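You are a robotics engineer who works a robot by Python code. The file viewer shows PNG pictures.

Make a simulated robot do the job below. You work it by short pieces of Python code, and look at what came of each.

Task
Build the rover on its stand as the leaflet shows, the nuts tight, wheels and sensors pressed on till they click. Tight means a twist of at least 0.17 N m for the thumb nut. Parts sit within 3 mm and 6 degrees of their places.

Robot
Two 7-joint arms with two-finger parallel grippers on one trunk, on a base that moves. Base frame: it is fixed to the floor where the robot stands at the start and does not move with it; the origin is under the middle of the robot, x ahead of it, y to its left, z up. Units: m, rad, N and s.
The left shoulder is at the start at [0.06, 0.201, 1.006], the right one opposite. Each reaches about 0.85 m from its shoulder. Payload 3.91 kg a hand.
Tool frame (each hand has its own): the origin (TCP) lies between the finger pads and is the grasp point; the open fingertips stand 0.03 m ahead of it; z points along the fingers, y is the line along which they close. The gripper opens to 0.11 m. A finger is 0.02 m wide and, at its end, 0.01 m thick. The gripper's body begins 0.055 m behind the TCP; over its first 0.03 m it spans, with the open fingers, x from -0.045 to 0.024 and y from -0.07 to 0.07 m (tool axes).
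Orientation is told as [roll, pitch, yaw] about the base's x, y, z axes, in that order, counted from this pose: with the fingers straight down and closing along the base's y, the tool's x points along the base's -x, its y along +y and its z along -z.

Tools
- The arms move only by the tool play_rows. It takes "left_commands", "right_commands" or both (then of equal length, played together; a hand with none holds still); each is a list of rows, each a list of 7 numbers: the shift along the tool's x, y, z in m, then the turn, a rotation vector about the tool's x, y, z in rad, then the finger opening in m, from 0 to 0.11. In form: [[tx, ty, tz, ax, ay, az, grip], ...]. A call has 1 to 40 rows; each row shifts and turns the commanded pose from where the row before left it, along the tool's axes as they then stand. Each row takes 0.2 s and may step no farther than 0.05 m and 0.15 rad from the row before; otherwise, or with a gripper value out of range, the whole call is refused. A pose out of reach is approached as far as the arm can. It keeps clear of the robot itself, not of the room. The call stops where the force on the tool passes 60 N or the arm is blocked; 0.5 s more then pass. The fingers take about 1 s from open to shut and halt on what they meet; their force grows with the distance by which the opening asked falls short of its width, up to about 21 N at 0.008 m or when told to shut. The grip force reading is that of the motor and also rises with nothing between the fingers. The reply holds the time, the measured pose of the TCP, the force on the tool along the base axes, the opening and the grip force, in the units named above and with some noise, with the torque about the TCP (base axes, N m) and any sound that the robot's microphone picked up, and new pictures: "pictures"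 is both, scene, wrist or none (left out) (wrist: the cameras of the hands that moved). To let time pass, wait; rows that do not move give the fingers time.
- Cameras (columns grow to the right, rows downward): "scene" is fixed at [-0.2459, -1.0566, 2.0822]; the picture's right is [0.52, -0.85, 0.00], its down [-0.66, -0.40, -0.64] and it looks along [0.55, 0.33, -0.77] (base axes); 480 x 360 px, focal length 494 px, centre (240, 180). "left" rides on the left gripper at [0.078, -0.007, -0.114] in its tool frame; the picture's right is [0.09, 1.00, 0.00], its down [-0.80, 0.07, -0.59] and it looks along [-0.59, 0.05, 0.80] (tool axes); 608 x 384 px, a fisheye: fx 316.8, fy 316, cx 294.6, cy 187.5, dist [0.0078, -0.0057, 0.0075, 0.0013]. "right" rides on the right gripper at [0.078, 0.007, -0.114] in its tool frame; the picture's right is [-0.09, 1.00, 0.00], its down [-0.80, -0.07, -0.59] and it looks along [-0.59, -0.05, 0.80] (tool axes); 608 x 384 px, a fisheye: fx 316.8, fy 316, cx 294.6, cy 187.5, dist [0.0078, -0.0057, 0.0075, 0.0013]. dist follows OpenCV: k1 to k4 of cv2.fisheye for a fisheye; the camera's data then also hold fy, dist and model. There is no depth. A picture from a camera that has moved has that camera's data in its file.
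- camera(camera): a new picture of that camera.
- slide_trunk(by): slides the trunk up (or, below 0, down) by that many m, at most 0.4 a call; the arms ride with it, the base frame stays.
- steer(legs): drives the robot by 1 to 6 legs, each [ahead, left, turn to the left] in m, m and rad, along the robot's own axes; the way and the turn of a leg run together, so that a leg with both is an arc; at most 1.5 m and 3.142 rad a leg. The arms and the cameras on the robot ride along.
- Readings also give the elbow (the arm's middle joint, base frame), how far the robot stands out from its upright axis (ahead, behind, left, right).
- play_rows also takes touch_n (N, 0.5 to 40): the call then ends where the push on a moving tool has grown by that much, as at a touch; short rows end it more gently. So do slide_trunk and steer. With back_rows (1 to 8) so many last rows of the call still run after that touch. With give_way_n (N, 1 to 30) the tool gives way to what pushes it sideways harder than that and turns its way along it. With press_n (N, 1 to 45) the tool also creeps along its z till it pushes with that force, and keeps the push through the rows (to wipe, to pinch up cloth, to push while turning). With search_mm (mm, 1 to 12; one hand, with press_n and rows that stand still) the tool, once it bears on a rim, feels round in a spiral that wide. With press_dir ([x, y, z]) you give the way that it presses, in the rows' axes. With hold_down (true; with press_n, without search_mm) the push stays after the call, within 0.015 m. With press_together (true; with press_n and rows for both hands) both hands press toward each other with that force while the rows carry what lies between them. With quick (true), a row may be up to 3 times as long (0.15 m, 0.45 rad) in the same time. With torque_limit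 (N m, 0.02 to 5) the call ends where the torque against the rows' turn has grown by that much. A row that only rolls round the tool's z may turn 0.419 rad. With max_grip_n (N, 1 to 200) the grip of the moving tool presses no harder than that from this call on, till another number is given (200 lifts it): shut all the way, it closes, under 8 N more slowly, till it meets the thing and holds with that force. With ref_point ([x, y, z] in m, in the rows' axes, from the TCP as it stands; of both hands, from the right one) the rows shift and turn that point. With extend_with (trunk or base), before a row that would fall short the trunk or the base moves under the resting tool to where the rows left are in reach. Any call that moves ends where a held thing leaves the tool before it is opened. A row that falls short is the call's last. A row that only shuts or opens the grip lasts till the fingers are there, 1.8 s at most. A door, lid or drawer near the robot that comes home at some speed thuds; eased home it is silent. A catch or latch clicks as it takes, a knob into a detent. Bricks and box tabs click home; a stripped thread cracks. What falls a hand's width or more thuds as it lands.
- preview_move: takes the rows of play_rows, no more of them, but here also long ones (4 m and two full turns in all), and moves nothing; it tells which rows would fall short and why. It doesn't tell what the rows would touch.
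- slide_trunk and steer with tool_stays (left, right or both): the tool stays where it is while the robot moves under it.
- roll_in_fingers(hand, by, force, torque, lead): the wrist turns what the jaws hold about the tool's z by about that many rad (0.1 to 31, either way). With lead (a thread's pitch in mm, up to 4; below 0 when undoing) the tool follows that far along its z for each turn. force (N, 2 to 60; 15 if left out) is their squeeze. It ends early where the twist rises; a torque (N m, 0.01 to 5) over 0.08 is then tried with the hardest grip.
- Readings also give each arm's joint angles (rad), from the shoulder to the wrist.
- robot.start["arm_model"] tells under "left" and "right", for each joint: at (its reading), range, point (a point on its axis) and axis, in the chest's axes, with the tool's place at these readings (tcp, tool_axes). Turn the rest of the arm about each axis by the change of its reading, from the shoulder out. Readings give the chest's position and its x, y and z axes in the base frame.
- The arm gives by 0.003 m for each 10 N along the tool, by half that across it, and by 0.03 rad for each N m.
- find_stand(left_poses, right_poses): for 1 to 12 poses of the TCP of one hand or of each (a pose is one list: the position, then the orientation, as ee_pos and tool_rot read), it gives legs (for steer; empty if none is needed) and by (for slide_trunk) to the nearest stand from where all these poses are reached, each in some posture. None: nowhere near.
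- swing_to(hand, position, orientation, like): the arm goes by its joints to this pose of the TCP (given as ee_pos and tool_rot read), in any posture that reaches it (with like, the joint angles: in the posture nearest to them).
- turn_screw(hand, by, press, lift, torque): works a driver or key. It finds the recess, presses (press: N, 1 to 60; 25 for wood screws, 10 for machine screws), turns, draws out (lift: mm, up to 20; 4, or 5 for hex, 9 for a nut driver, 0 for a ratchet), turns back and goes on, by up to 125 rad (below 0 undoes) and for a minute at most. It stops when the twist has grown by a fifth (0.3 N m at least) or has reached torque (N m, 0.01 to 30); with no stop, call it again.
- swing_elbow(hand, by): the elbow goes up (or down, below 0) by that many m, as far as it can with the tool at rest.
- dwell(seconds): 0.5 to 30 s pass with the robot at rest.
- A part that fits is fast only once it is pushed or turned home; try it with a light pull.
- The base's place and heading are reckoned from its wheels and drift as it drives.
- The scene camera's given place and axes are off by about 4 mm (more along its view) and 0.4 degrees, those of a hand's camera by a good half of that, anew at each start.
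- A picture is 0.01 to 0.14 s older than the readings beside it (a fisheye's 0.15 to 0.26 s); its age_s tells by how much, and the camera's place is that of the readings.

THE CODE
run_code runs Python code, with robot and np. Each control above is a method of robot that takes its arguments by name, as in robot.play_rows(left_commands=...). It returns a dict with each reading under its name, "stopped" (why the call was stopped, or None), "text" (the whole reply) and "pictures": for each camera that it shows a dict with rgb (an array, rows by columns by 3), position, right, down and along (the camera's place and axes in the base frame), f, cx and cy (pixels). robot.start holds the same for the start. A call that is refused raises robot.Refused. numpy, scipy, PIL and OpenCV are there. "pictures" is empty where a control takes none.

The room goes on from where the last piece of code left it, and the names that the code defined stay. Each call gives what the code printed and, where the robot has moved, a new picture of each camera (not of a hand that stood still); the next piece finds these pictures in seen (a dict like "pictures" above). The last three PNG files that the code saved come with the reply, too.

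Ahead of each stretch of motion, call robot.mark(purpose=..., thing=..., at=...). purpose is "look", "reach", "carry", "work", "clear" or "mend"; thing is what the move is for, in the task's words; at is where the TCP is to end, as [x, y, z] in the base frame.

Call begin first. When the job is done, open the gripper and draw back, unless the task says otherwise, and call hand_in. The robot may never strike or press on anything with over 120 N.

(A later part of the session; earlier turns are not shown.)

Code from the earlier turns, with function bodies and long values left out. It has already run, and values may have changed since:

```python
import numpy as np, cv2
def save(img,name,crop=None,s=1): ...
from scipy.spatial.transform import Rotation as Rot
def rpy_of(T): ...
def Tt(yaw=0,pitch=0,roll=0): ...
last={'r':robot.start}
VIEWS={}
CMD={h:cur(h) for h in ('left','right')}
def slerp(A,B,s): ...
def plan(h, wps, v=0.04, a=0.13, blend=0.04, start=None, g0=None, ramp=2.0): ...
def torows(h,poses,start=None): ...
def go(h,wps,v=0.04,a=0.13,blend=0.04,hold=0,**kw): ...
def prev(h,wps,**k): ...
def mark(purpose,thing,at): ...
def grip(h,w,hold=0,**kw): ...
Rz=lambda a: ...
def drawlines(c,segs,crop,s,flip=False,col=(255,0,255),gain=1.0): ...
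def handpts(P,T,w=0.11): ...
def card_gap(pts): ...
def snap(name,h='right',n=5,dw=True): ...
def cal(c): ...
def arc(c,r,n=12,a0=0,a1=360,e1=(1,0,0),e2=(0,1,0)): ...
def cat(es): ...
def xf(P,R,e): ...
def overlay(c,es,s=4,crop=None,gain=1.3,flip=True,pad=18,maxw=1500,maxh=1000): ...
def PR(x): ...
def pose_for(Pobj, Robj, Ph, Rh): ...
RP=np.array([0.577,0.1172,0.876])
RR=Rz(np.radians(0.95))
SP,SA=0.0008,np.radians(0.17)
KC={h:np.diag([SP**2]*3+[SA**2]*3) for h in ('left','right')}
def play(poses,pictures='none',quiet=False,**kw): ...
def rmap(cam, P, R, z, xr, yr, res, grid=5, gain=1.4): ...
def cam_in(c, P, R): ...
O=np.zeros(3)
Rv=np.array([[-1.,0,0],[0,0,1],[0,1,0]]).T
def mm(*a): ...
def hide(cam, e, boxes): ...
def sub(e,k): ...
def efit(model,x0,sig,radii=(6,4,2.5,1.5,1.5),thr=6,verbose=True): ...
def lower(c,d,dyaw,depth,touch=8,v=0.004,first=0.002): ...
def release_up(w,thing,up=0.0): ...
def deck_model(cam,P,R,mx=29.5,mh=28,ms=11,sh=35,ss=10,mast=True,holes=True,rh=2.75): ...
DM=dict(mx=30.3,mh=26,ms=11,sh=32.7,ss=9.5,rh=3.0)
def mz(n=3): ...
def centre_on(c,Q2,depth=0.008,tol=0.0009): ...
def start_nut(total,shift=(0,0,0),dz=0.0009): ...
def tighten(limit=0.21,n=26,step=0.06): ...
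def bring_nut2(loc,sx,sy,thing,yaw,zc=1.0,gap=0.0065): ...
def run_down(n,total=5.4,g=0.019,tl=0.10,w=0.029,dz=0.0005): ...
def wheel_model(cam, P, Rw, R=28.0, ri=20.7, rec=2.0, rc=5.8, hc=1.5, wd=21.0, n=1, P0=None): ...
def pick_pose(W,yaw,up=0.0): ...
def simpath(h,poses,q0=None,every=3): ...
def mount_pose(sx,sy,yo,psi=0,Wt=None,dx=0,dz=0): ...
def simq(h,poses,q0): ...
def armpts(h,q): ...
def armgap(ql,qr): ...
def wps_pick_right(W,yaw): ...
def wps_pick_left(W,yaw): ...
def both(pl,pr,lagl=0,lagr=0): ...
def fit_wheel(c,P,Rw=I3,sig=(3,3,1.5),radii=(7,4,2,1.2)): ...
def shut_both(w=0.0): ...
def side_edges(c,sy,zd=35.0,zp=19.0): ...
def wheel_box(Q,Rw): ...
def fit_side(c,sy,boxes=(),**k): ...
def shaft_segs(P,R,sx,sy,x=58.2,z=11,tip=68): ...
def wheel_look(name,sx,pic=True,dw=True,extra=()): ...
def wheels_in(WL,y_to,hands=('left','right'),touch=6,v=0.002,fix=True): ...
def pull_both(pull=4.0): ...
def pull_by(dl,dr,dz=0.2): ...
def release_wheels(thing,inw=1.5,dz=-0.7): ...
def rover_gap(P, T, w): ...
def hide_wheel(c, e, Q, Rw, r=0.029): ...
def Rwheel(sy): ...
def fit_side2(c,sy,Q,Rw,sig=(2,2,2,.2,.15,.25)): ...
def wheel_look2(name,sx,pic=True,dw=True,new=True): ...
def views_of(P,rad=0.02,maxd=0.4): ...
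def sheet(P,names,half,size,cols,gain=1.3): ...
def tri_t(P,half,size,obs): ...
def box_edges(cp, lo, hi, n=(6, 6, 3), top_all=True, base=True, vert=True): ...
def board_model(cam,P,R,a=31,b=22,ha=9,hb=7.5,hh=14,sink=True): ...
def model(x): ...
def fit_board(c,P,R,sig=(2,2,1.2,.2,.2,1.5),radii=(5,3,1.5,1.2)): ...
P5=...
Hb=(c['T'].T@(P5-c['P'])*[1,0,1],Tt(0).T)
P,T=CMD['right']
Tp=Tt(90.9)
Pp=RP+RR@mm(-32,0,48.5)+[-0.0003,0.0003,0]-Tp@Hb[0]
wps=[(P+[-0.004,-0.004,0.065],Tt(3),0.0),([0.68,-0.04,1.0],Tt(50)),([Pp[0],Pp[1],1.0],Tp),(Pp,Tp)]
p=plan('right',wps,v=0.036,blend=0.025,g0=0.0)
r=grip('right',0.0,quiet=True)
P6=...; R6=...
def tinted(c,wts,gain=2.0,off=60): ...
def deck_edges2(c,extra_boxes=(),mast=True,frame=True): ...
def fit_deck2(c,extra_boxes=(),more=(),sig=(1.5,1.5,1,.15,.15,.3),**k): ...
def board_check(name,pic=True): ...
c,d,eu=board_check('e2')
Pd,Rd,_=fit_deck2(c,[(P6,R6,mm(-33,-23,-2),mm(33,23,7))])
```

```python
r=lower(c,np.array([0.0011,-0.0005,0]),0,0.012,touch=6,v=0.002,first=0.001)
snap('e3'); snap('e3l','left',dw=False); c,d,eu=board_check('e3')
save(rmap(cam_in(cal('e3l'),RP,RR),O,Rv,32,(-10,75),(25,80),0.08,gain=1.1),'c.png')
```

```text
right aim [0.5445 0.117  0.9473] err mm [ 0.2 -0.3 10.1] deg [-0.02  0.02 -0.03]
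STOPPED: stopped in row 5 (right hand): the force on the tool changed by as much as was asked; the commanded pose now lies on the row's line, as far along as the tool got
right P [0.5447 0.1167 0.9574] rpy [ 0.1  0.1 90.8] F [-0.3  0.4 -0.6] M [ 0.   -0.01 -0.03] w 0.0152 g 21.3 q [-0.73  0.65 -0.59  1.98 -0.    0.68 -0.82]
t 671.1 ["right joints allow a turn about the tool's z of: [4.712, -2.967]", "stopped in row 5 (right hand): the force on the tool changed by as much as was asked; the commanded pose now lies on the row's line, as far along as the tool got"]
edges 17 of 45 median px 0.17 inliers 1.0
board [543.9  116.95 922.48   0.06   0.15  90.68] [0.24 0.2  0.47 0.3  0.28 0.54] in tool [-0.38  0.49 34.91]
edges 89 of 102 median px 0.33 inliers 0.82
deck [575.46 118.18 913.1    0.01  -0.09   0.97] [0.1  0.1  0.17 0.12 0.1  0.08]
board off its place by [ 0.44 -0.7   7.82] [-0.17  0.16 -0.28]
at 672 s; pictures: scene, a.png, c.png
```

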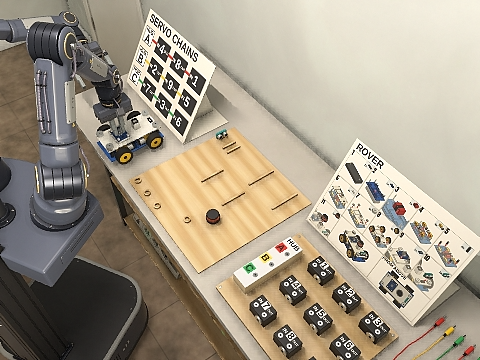

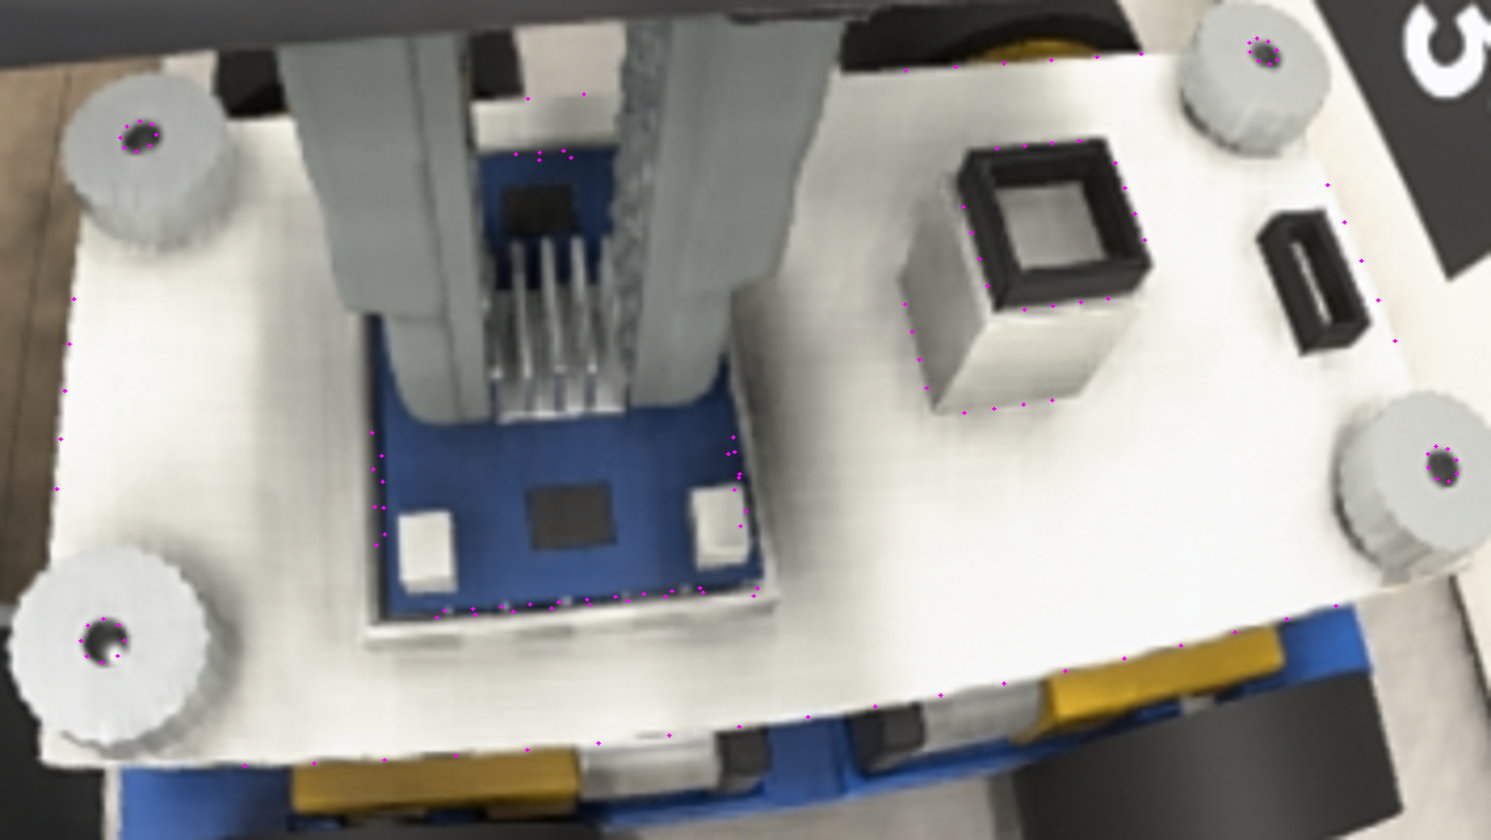

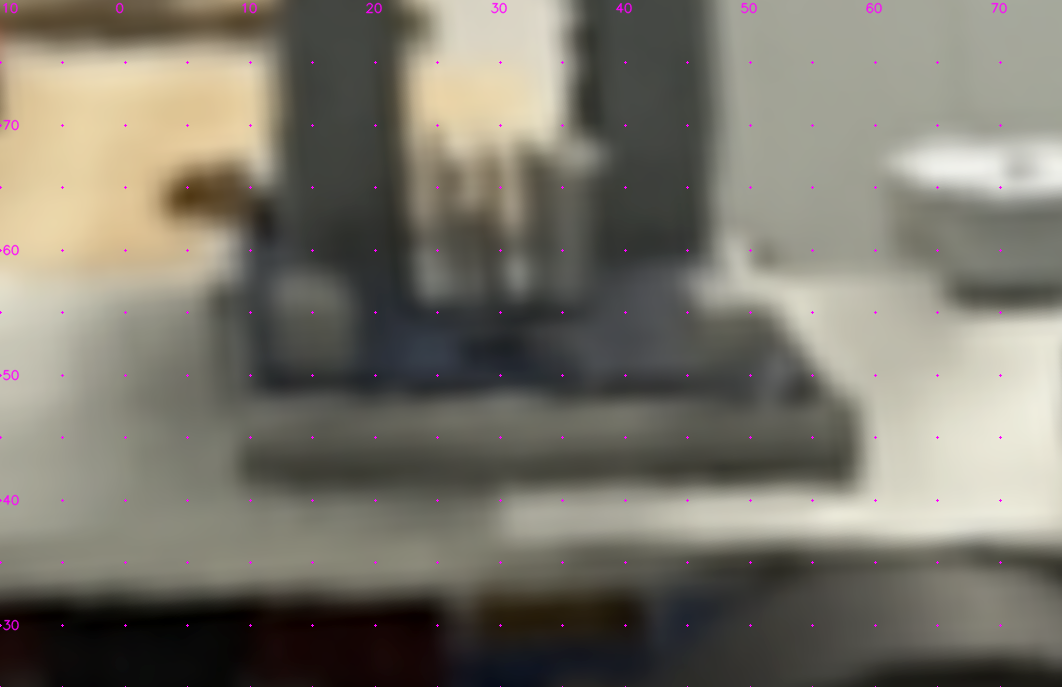

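```python
P,T=CMD['right']; Pn=P+RR@np.array([-0.0011,0.0006,0]); Tn=Rz(np.radians(0.15))@T
r=go('right',[(Pn+[0,0,0.0006],Tn),(Pn+[0,0,-0.0095],Tn)],v=0.0015,blend=0.0004,touch_n=6)
snap('e4'); snap('e4l','left',dw=False); c,d,eu=board_check('e4')
save(rmap(cam_in(cal('e4l'),RP,RR),O,Rv,32,(-10,75),(25,80),0.08,gain=1.1),'c.png')
```

```text
right aim [0.5434 0.1176 0.9479] err mm [0.1 0.6 8.2] deg [-0.08  0.02 -0.18]
STOPPED: stopped in row 5 (right hand): the force on the tool changed by as much as was asked; the commanded pose now lies on the row's line, as far along as the tool got
right P [0.5435 0.1181 0.9561] rpy [ 0.1  0.2 90.8] F [ 0.4  0.3 -1.2] M [ 0.06  0.01 -0.03] w 0.0152 g 21.2 q [-0.73  0.65 -0.59  1.98 -0.    0.68 -0.81]
t 673.2 ["right joints allow a turn about the tool's z of: [4.712, -2.967]", "stopped in row 5 (right hand): the force on the tool changed by as much as was asked; the commanded pose now lies on the row's line, as far along as the tool got"]
edges 17 of 45 median px 0.07 inliers 1.0
board [542.71 118.65 921.4    0.04   0.21  90.75] [0.22 0.19 0.46 0.3  0.28 0.5 ] in tool [-0.52  0.47 35.09]
edges 88 of 102 median px 0.35 inliers 0.81
deck [575.94 118.74 912.62   0.02  -0.1    1.  ] [0.1  0.09 0.17 0.12 0.1  0.07]
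board off its place by [-1.2   0.5   7.23] [-0.23  0.14 -0.26]
at 674 s; pictures: scene, a.png, c.png
```

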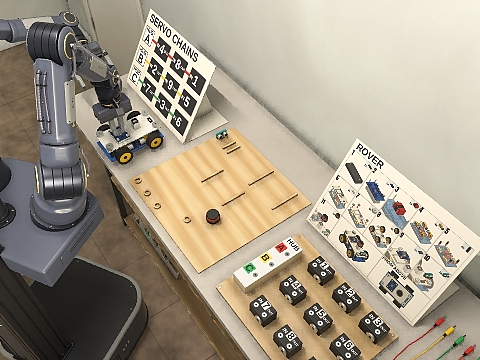

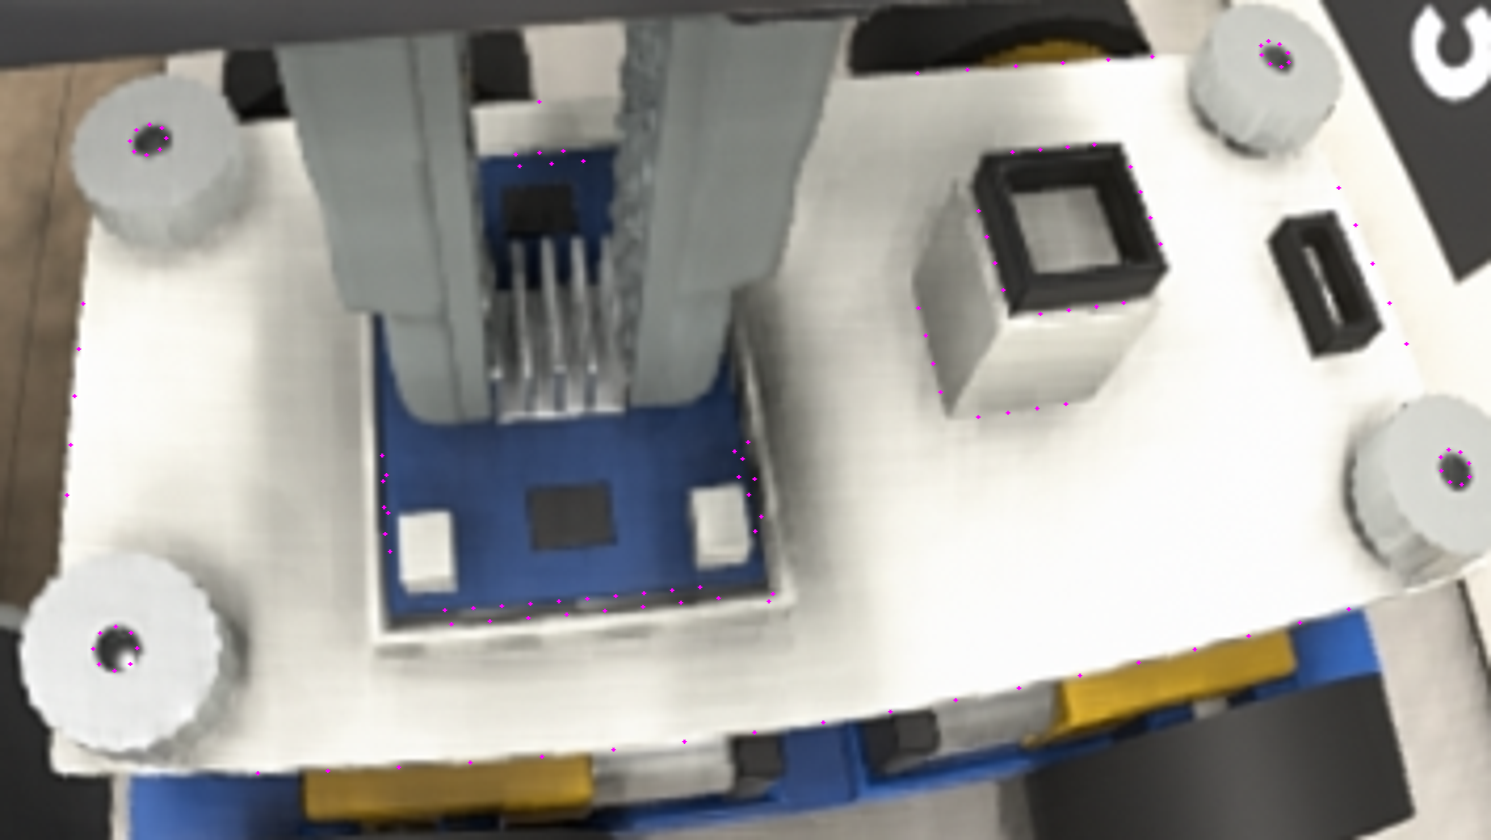

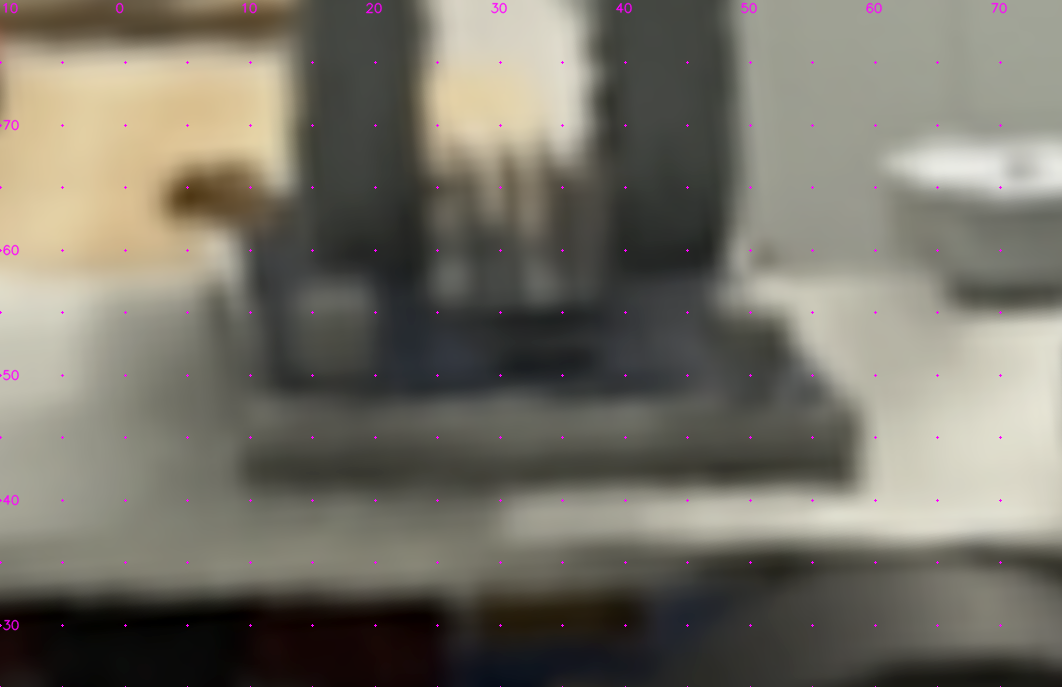

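```python
P,T=CMD['right']; Pn=P+RR@np.array([0.0005,-0.0004,0])
r=play({'right':[(Pn,T,0.0)]},quiet=True)
r=play({'right':[(Pn,T,0.0)]*3},press_n=8,search_mm=2)
snap('e5'); snap('e5l','left',dw=False); c,d,eu=board_check('e5')
save(rmap(cam_in(cal('e5l'),RP,RR),O,Rv,32,(-10,75),(25,80),0.08,gain=1.1),'c.png')
```

```text
right aim [0.5439 0.1172 0.9561] err mm [ 0.4 -0.8 -5. ] deg [ 0.04 -0.03 -0.64]
right P [0.5443 0.1164 0.9511] rpy [-0.   0.1 90.4] F [0.3 1.6 6.1] M [-0.04 -0.01  0.11] w 0.0152 g 21.0 q [-0.7   0.65 -0.55  1.99 -0.03  0.66 -0.79]
t 691.2 ["right joints allow a turn about the tool's z of: [4.712, -2.967]", 'the right tool went since the first touch: [0.0001, -0.0005, -0.0006]']
edges 15 of 45 median px 0.18 inliers 0.93
board [543.7  118.29 915.81  -0.04   0.06  90.66] [0.24 0.21 0.58 0.3  0.3  0.56] in tool [-1.72  0.56 34.98]
edges 89 of 102 median px 0.37 inliers 0.8
deck [576.54 118.06 913.13   0.01  -0.09   1.02] [0.1  0.1  0.16 0.12 0.1  0.08]
board off its place by [-0.83  0.81  1.13] [-0.06  0.06 -0.36]
at 692 s; pictures: scene, right, a.png, c.png
```

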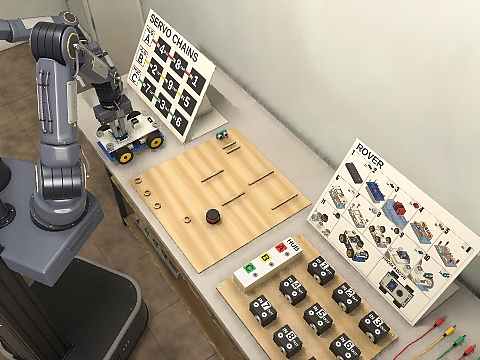

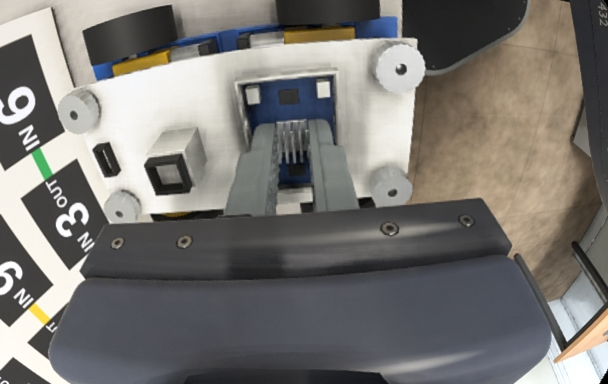

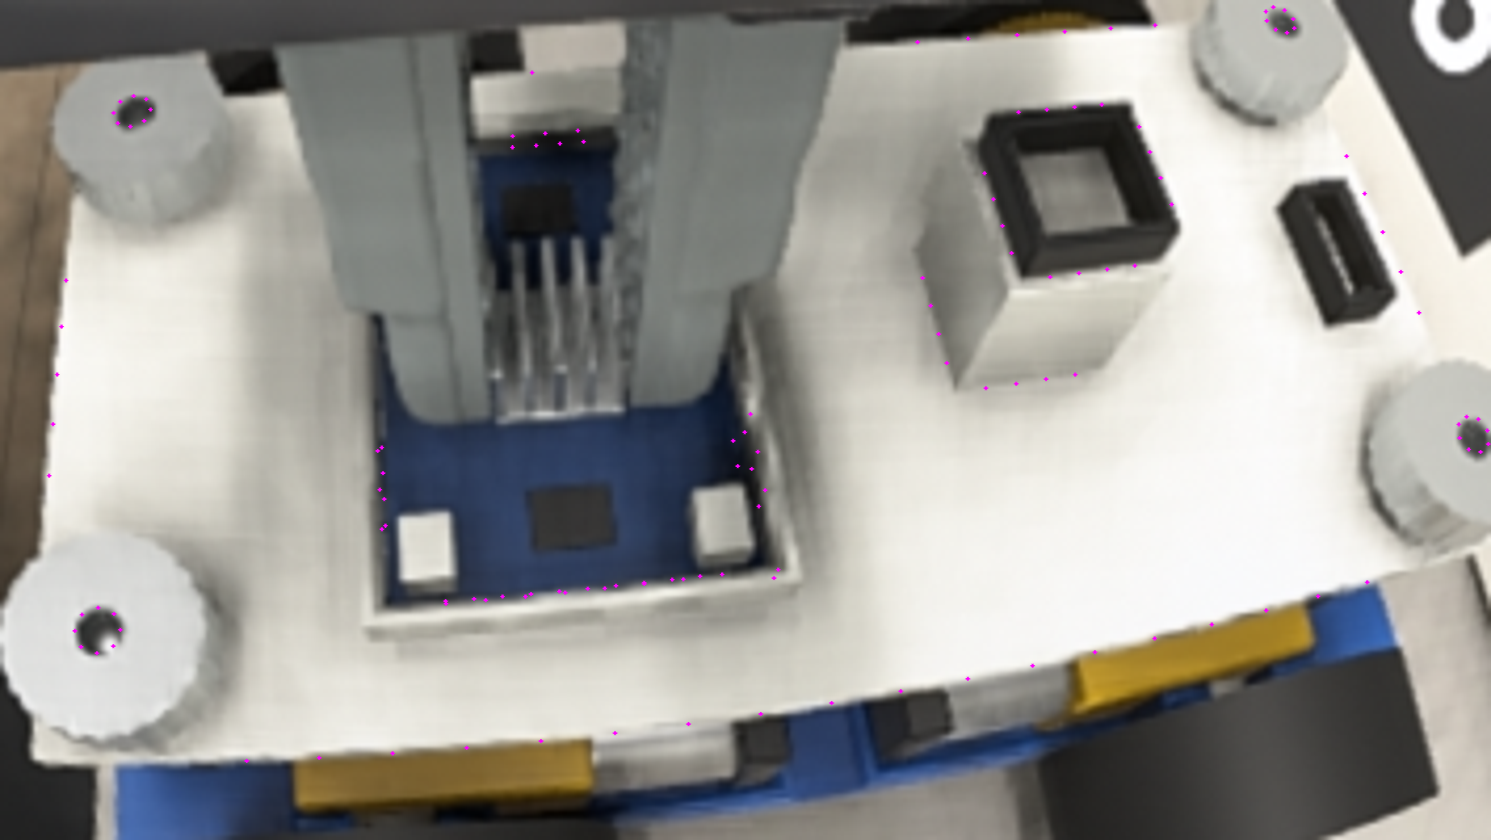

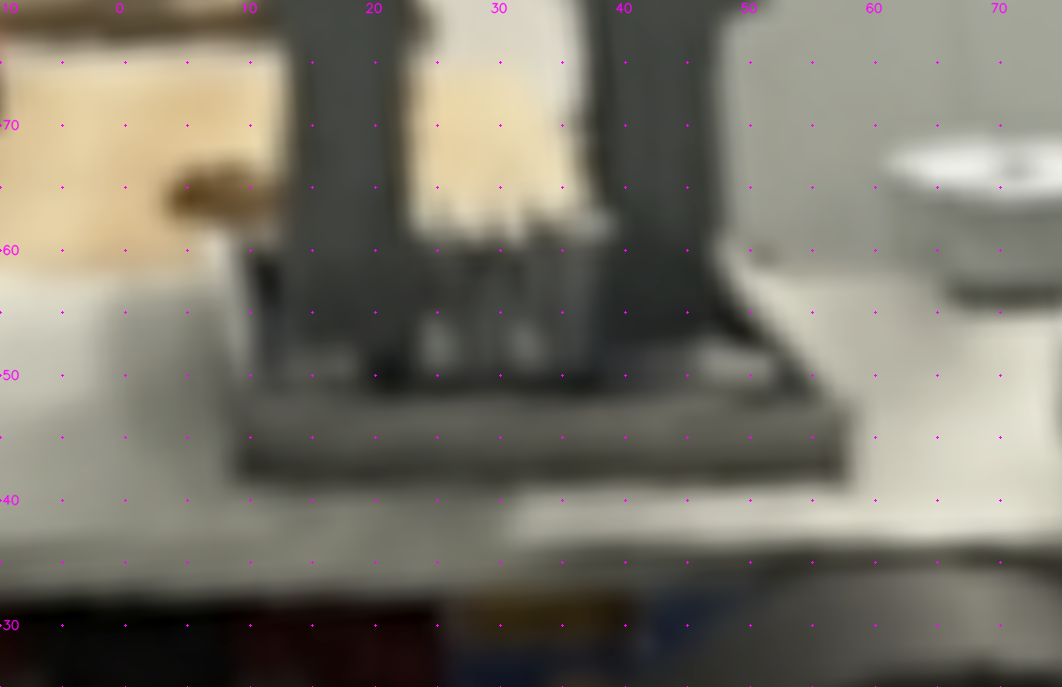

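```python
release_up(0.021,'the board',0.0012)
SM=dict(a=19.8,b=3.8,h=22.5,ex=11.0,ez=11.0,er=8.0,el=10.0)
def sonar_model(cam,P,R,a=19.8,b=3.8,h=22.5,ex=11.0,ez=11.0,er=8.0,el=10.0,P0=None,R0=None):
    # origin: middle of the top face; x: the way the eyes look; y: along the body
    P0=P if P0 is None else P0; R0=R if R0 is None else R0; cp=R0.T@(cam['position']-P0)*1e3
    e=cat(box_edges(cp,(-b,-a,-h),(b,a,0),(3,10,5),True,True,True)); es=[e]
    if cp[0]>b+el+15:
        for s in (1,-1): es.append(arc(mm(b+el,s*ex,-ez),0.0058,12,e1=(0,1,0),e2=(0,0,1)))
    e=cat(es)
    eb=[(P0,R0,mm(3.9,s*11-7.5,-19),mm(13.4,s*11+7.5,-3.2)) for s in (1,-1)]
    ref=cat(box_edges(cp,(-3.8,-19.8,-22.5),(3.8,19.8,0),(3,10,5),True,True,True)); k=np.ones(len(e[0]),bool); k[:len(ref[0])]=hide(cam,xf(P0,R0,ref),eb)
    return sub(e,k)
PS,RS=np.array([0.8435,-0.0437,0.8831]),Rz(np.radians(-90)); cs=[cal(n) for n in ('e1','mo7','mo1','n5','d1')]
def model(x):
    out=[]
    for i,c in enumerate(cs):
        P_,R_=PR([x[0]+x[10+3*i],x[1]+x[11+3*i],x[2]+x[12+3*i],0,0,x[3]]); out.append((c,xf(P_,R_,sonar_model(c,P_,R_,a=x[4],b=x[5],h=x[6],ex=x[7],ez=x[8],el=x[9],P0=PS,R0=RS))))
    return out
x,sd=efit(model,np.r_[PS*1e3,-90,19.8,3.8,22.5,11,11,10,np.zeros(15)],np.r_[2,2,1,1.5,.5,.4,1,1,1,1,np.ones(15)*0.8],radii=(3,2,1.3)); print(x.round(2),sd[:10].round(2))
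m=model(x); save(np.hstack([cv2.resize(overlay(m[k][0],[m[k][1]],8),(480,560)) for k in (0,1,3)]),'a.png')
PS2,RS2=PR([x[0]+x[10],x[1]+x[11],x[2]+x[12],0,0,x[3]]); SM.update(a=x[4],b=x[5],h=x[6],ex=x[7],ez=x[8],el=x[9])
sc=VIEWS['sc1']; segs=[(np.array([0.72,0.015,0.85]),np.array([0.87,0.015,1.11])),(np.array([0.72,0.015,0.85]),np.array([0.72,0.43,0.85])),(np.array([0.87,0.015,1.11]),np.array([0.87,0.43,1.11]))]
save(drawlines(sc,segs,(110,0,270,170),5),'b.png'); save(drawlines(cal('e1'),segs,(304,0,608,384),2.4),'c.png')
```

```text
edges 267 of 277 median px 0.15 inliers 0.96
[843.58 -43.49 883.46 -89.83  19.8    3.89  21.95  11.11   9.82  10.03   0.11   0.79   0.25  -0.47  -0.21   0.06  -0.44   0.09   0.01   0.31  -0.46  -0.55
   0.5   -0.17   0.46] [0.52 0.43 0.53 0.18 0.11 0.04 0.26 0.13 0.22 0.15]
at 694 s; pictures: scene, right, a.png, b.png, c.png
```

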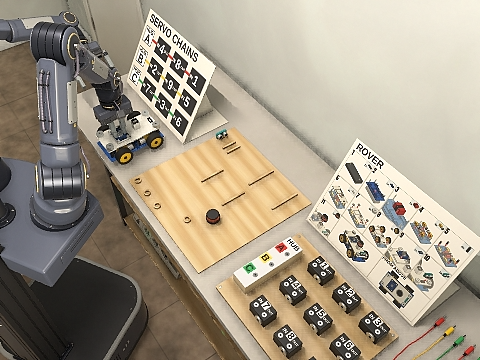

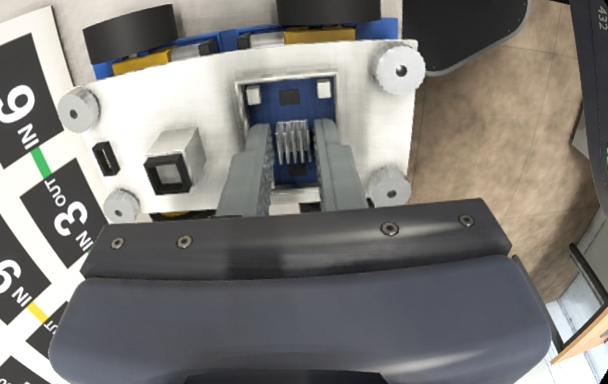

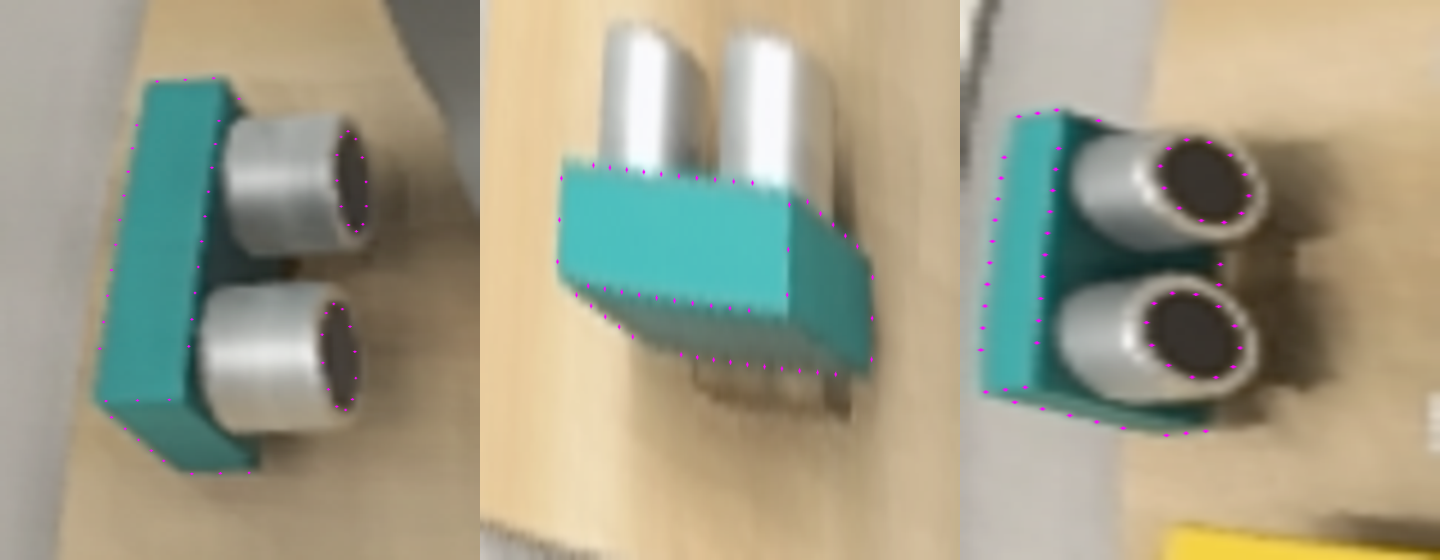

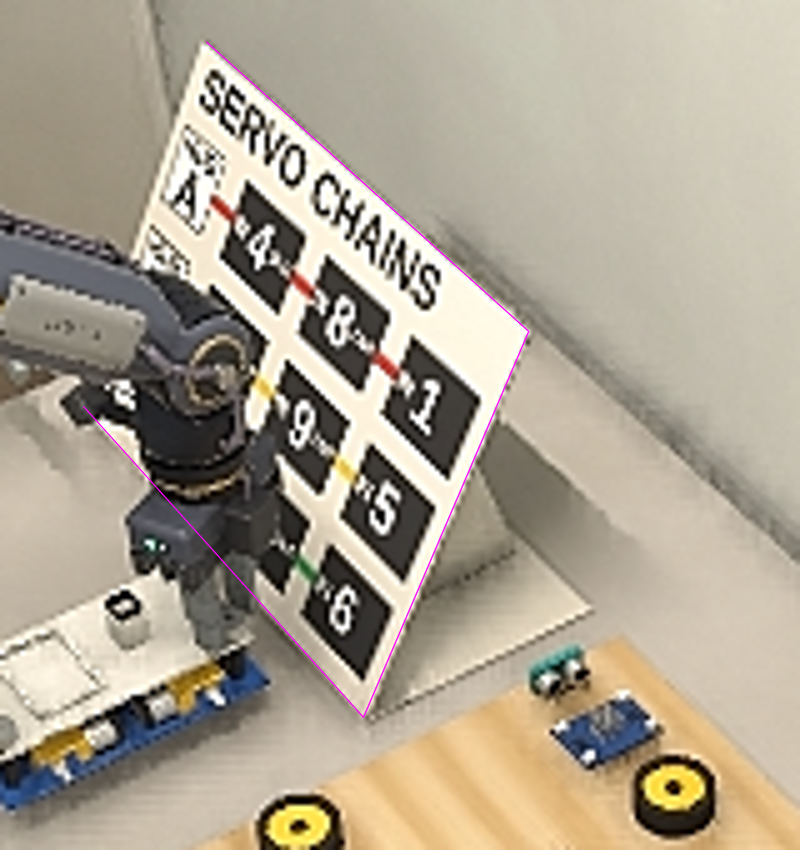

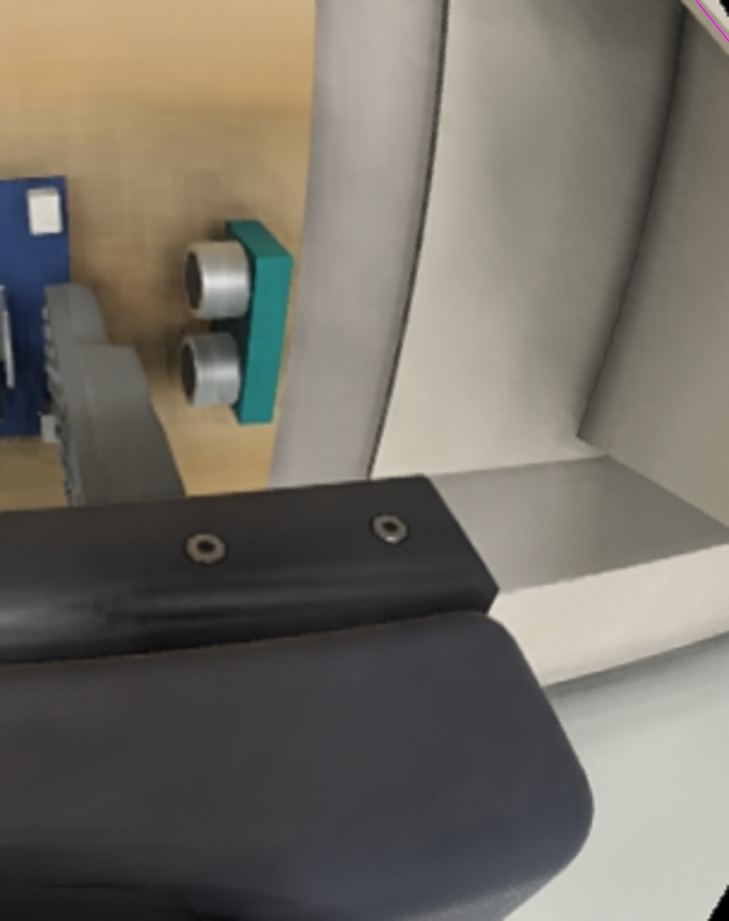

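```python
def arm_card(h,q): return min(card_gap(p[None])-r for p,r in armpts(h,q)[:20])
def check_path(h,p):
    Q=simq(h,p,last['r'][h+'_joint angles'])
    print('rows',len(p),'margin',Q[:,8].min().round(2),'err',Q[:,7].max().round(4),'end q',Q[-1,:7].round(2),'hand-card',min(card_gap(handpts(P,T,max(w,0.04))) for P,T,w in p).round(3),'arm-card',round(min(arm_card(h,q[:7]) for q in Q),3))
    txt=robot.preview_move(**{h+'_commands':torows(h,p)[:40]})['text']; print(txt)
    return 'every row' in txt and min(card_gap(handpts(P,T,max(w,0.04))) for P,T,w in p)>0.02 and min(arm_card(h,q[:7]) for q in Q)>0.015
def fit_sonar(c,P,R,sig=(2,2,1.2,.3,.3,1.0),radii=(4,2.5,1.5,1.2)):
    e=sonar_model(c,P,R,**SM)
    x,sd=efit(lambda x:[(c,xf(*PR(x),e))],np.r_[P*1e3,Rot.from_matrix(R).as_euler('xyz',degrees=True)],sig,radii=radii); P,R=PR(x)
    print('sonar',x.round(2),sd.round(2),'in tool',(c['T'].T@(P-c['P'])*1e3).round(2)); return P,R,xf(P,R,e)
PS=np.array([0.8438,-0.043,0.8835]); RS=Rz(np.radians(-89.83)); Tg=Tt(90.17,-15); Pg=PS+[0,0.0013,-0.0097]-0.031*Tg[:,2]
P,T=CMD['right']
p=plan('right',[([P[0],P[1],1.0],T,0.03),([0.70,-0.075,0.99],Tt(90,-10),0.056),(Pg-0.05*Tg[:,2]+[0,-0.008,0],Tg),(Pg,Tg)],v=0.034,blend=0.025)
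if check_path('right',p):
    mark('reach','the range sensor',Pg); play({'right':p}); snap('g1'); c=cal('g1'); P7,R7,e=fit_sonar(c,PS,RS); save(overlay(c,[e],5.5,crop=(190,70,400,220)),'a.png')
    snap('g1l','left',dw=False); save(rmap(cam_in(cal('g1l'),RP,RR),O,Rv,50,(-115,115),(-30,95),0.155,gain=1.3),'c.png')
```

```text
rows 17 margin 0.68 err 0.0 end q [ 0.27  0.93 -0.4   1.09  0.33  1.01 -1.7 ] hand-card 0.038 arm-card 0.045
every row is in reach
right aim [ 0.8438 -0.0497  0.9037] err mm [ 0.7  1.  -5.7] deg [0.01 0.22 0.7 ]
right P [ 0.8445 -0.0488  0.898 ] rpy [  0.2 -15.   90.8] F [-0.7 -0.4  0.9] M [-0.05 -0.    0.01] w 0.0559 g 0.1 q [ 0.27  0.93 -0.4   1.09  0.32  1.   -1.72]
t 697.3 ["right joints allow a turn about the tool's z of: [5.061, -1.745]"]
edges 54 of 57 median px 0.22 inliers 0.89
sonar [842.72 -42.59 884.18   0.    -0.11 -89.92] [0.09 0.35 0.36 0.29 0.29 0.42] in tool [-2.21  1.32 15.58]
at 698 s; pictures: scene, right, a.png, c.png
```

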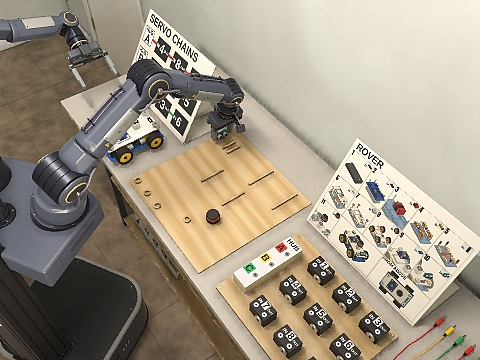

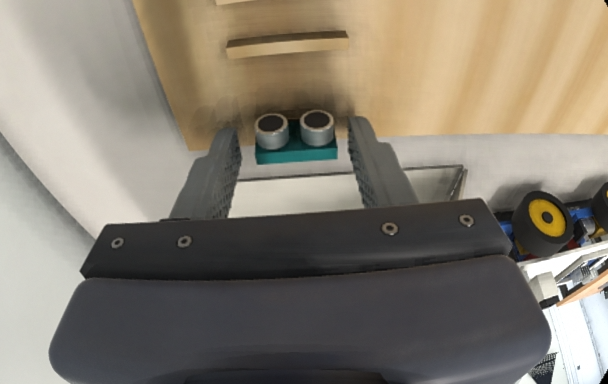

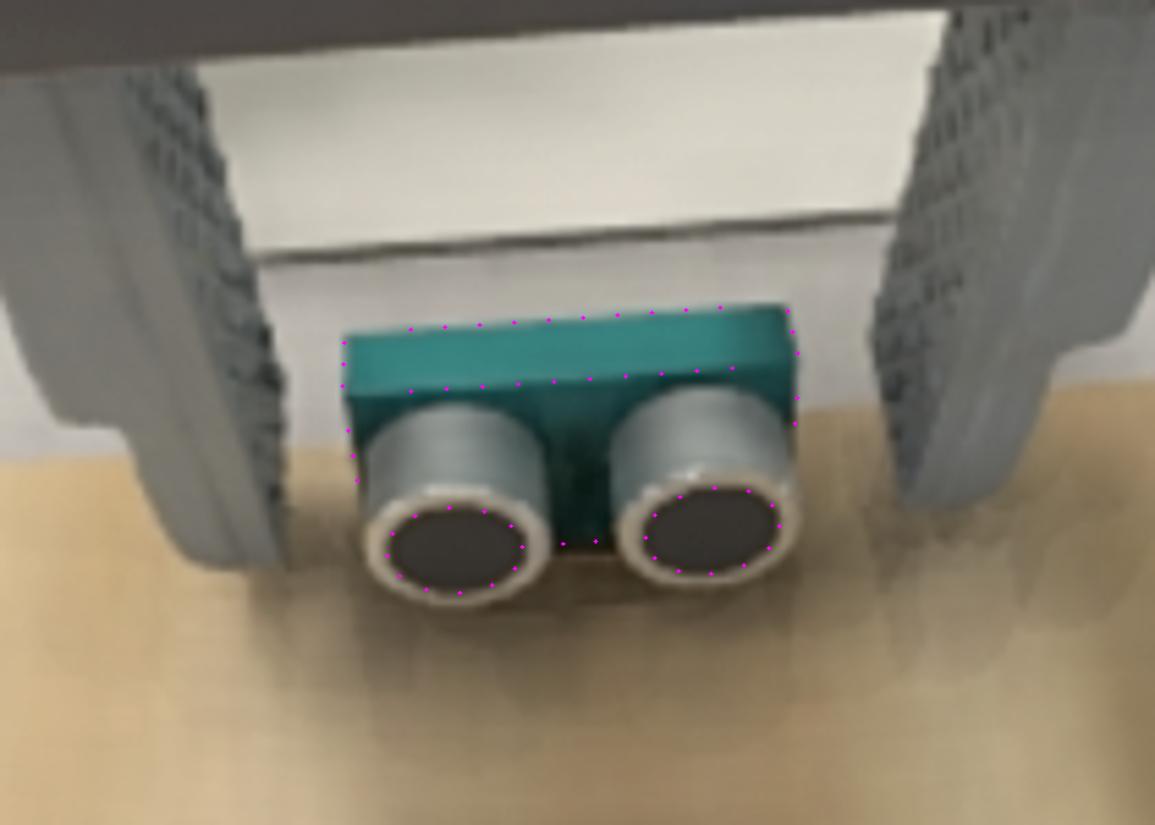

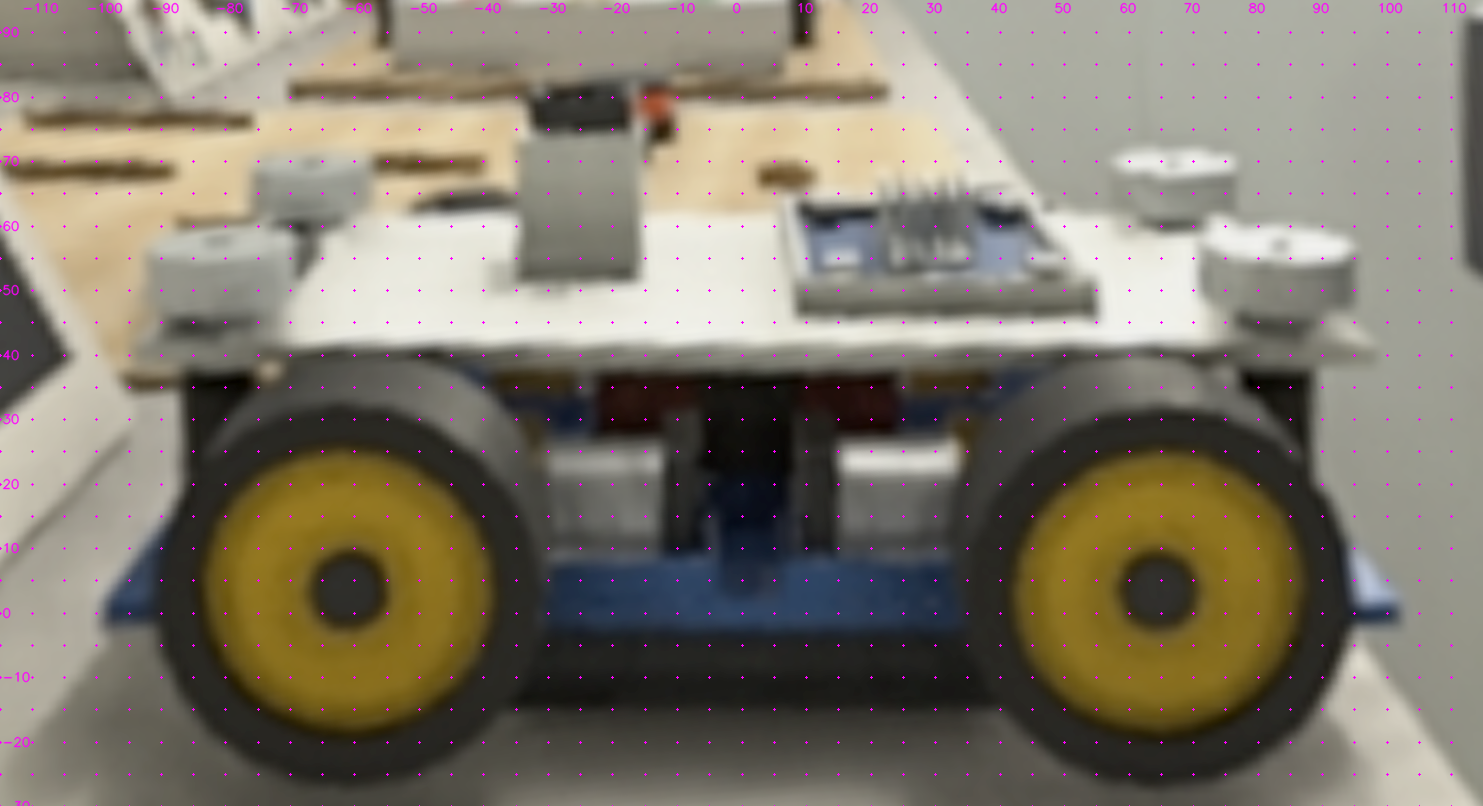

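```python
print(CMD['right'][0],c['P']); CMD['right']=(c['P'].copy(),slerp(CMD['right'][1],c['T'],0.8)); KC['right']=np.diag([SP**2]*3+[SA**2]*3)
Pg=P7+[0,0.0013,-0.0097]-0.031*Tg[:,2]; go('right',[(Pg,Tt(90.1,-15))],v=0.006,quiet=True)
snap('g2',n=3); c=cal('g2'); P7,R7,e=fit_sonar(c,P7,R7,sig=(2,2,1.5,.1,.1,.5)); print(c['P'],Pg,np.degrees(rpy_of(c['T'])))
Hs=(c['T'].T@(P7-c['P'])*[1,0,1],Tt(90,-15).T@Rz(-np.pi/2))
tipd=-(R7.T@(c['P']+0.031*c['T'][:,2]-P7))*1e3; print('tip centre behind/below the top',tipd.round(1))
Pp,Tp=pose_for(RP+RR@mm(84.4-0.6,0,38+28.7+9.5),RR,*Hs); P,T=CMD['right']
p=plan('right',[(P+[0,-0.002,0.03],T,0.0),([0.80,-0.075,0.985],Tt(100,-15)),([0.68,-0.02,1.015],Tt(150,-15)),([Pp[0]-0.005,Pp[1],1.015],Tp),(Pp,Tp)],v=0.034,blend=0.022,g0=0.0)
ok=check_path('right',p); print(Pp)
```

```text
[ 0.8445 -0.0484  0.8993] [ 0.8442 -0.0487  0.8987]
edges 56 of 59 median px 0.24 inliers 0.93
sonar [843.2  -41.97 885.96   0.    -0.12 -89.94] [0.09 0.37 0.41 0.1  0.1  0.31] in tool [-1.    0.1  21.84]
[ 0.8433 -0.0485  0.9068] [ 0.8427 -0.0493  0.9044] [ -0.0421 -14.7313  90.1797]
tip centre behind/below the top [ 1.4 -0.1  9.1]
rows 17 margin 0.49 err 0.0 end q [-0.1   0.79 -0.12  1.38 -0.13  1.21 -2.51] hand-card 0.03 arm-card 0.043
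every row is in reach
[0.6674 0.1187 0.973 ]
at 699 s; pictures: scene, right
```

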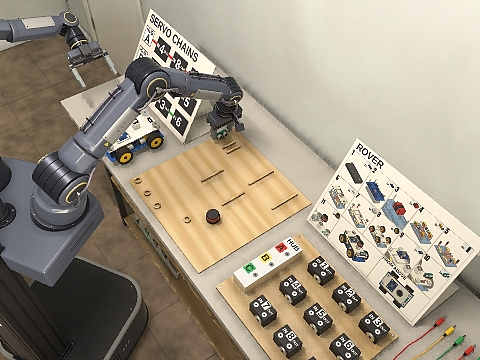

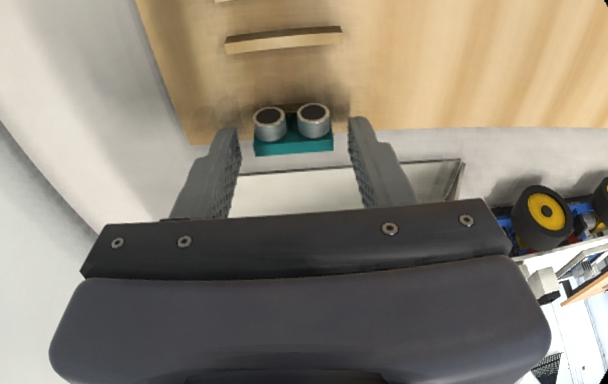

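```python
mark('reach','the range sensor',CMD['right'][0])
r=grip('right',0.0)
c=snap('g3'); Ps,Rs,e=fit_sonar(c,c['P']+c['T']@Hs[0],c['T']@Hs[1])
print(Hs)
print(SM)
```

```text
right aim [ 0.843  -0.0491  0.9058] err mm [0.8 0.1 1.3] deg [ 0.15 -0.03  0.18]
right P [ 0.8438 -0.049   0.9071] rpy [ -0.1 -15.1  90.3] F [0.3 0.3 0. ] M [-0.03 -0.   -0.02] w 0.039 g 21.0 q [ 0.26  0.91 -0.4   1.11  0.32  1.   -1.7 ]
t 700.4 ["right joints allow a turn about the tool's z of: [5.061, -1.745]"]
edges 21 of 59 median px 0.2 inliers 0.86
sonar [845.29 -40.99 886.19   0.13   0.02 -89.43] [0.23 0.82 0.82 0.29 0.3  0.67] in tool [-2.49 -1.6  22.33]
(array([-0.001 ,  0.    ,  0.0218]), array([[ 0.9659, -0.    , -0.2588],
       [-0.    , -1.    ,  0.    ],
       [-0.2588,  0.    , -0.9659]]))
{'a': np.float64(19.801647034182622), 'b': np.float64(3.889544225830559), 'h': np.float64(21.946202522017572), 'ex': np.float64(11.113568764908557), 'ez': np.float64(9.821309875692231), 'er': 8.0, 'el': np.float64(10.034976491664674)}
at 701 s; pictures: scene, right
```

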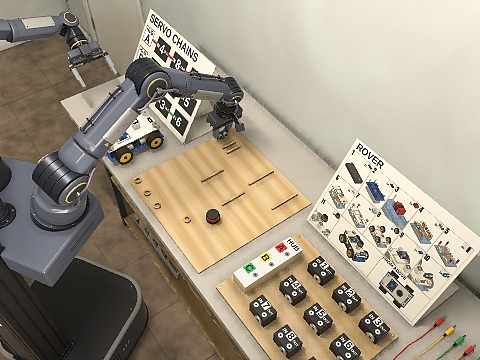

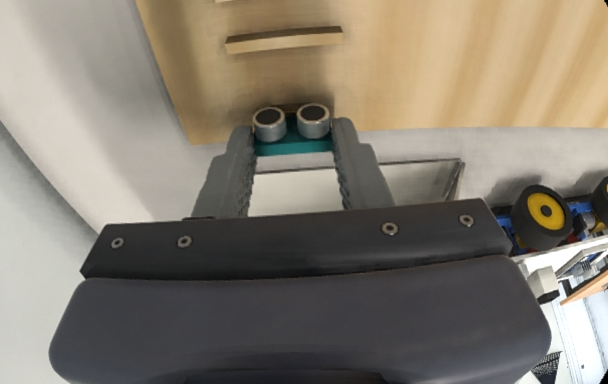

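```python
print(p[0][0],CMD['right'][0])
mark('carry','the range sensor',Pp-[0,0,0.009])
r=play({'right':p})
c=snap('g4'); cl=snap('g4l','left',dw=False)
save(c['rgb'][::-1,::-1],'a.png',s=2); save(cl['rgb'],'b.png',s=2)
```

```text
[ 0.843  -0.0497  0.9144] [ 0.843  -0.0491  0.9058]
right aim [0.6674 0.1187 0.973 ] err mm [ 0.3 -0.4 -1. ] deg [ 0.06 -0.27 -0.2 ]
right P [0.6677 0.1183 0.972 ] rpy [  -0.1  -14.7 -179.2] F [-0.5 -0.2  0.4] M [-0.04  0.04  0.02] w 0.039 g 20.8 q [-0.11  0.78 -0.12  1.39 -0.13  1.2  -2.51]
t 704.7 ["right joints allow a turn about the tool's z of: [6.283, -0.873]"]
at 705 s; pictures: scene, right, a.png, b.png
```

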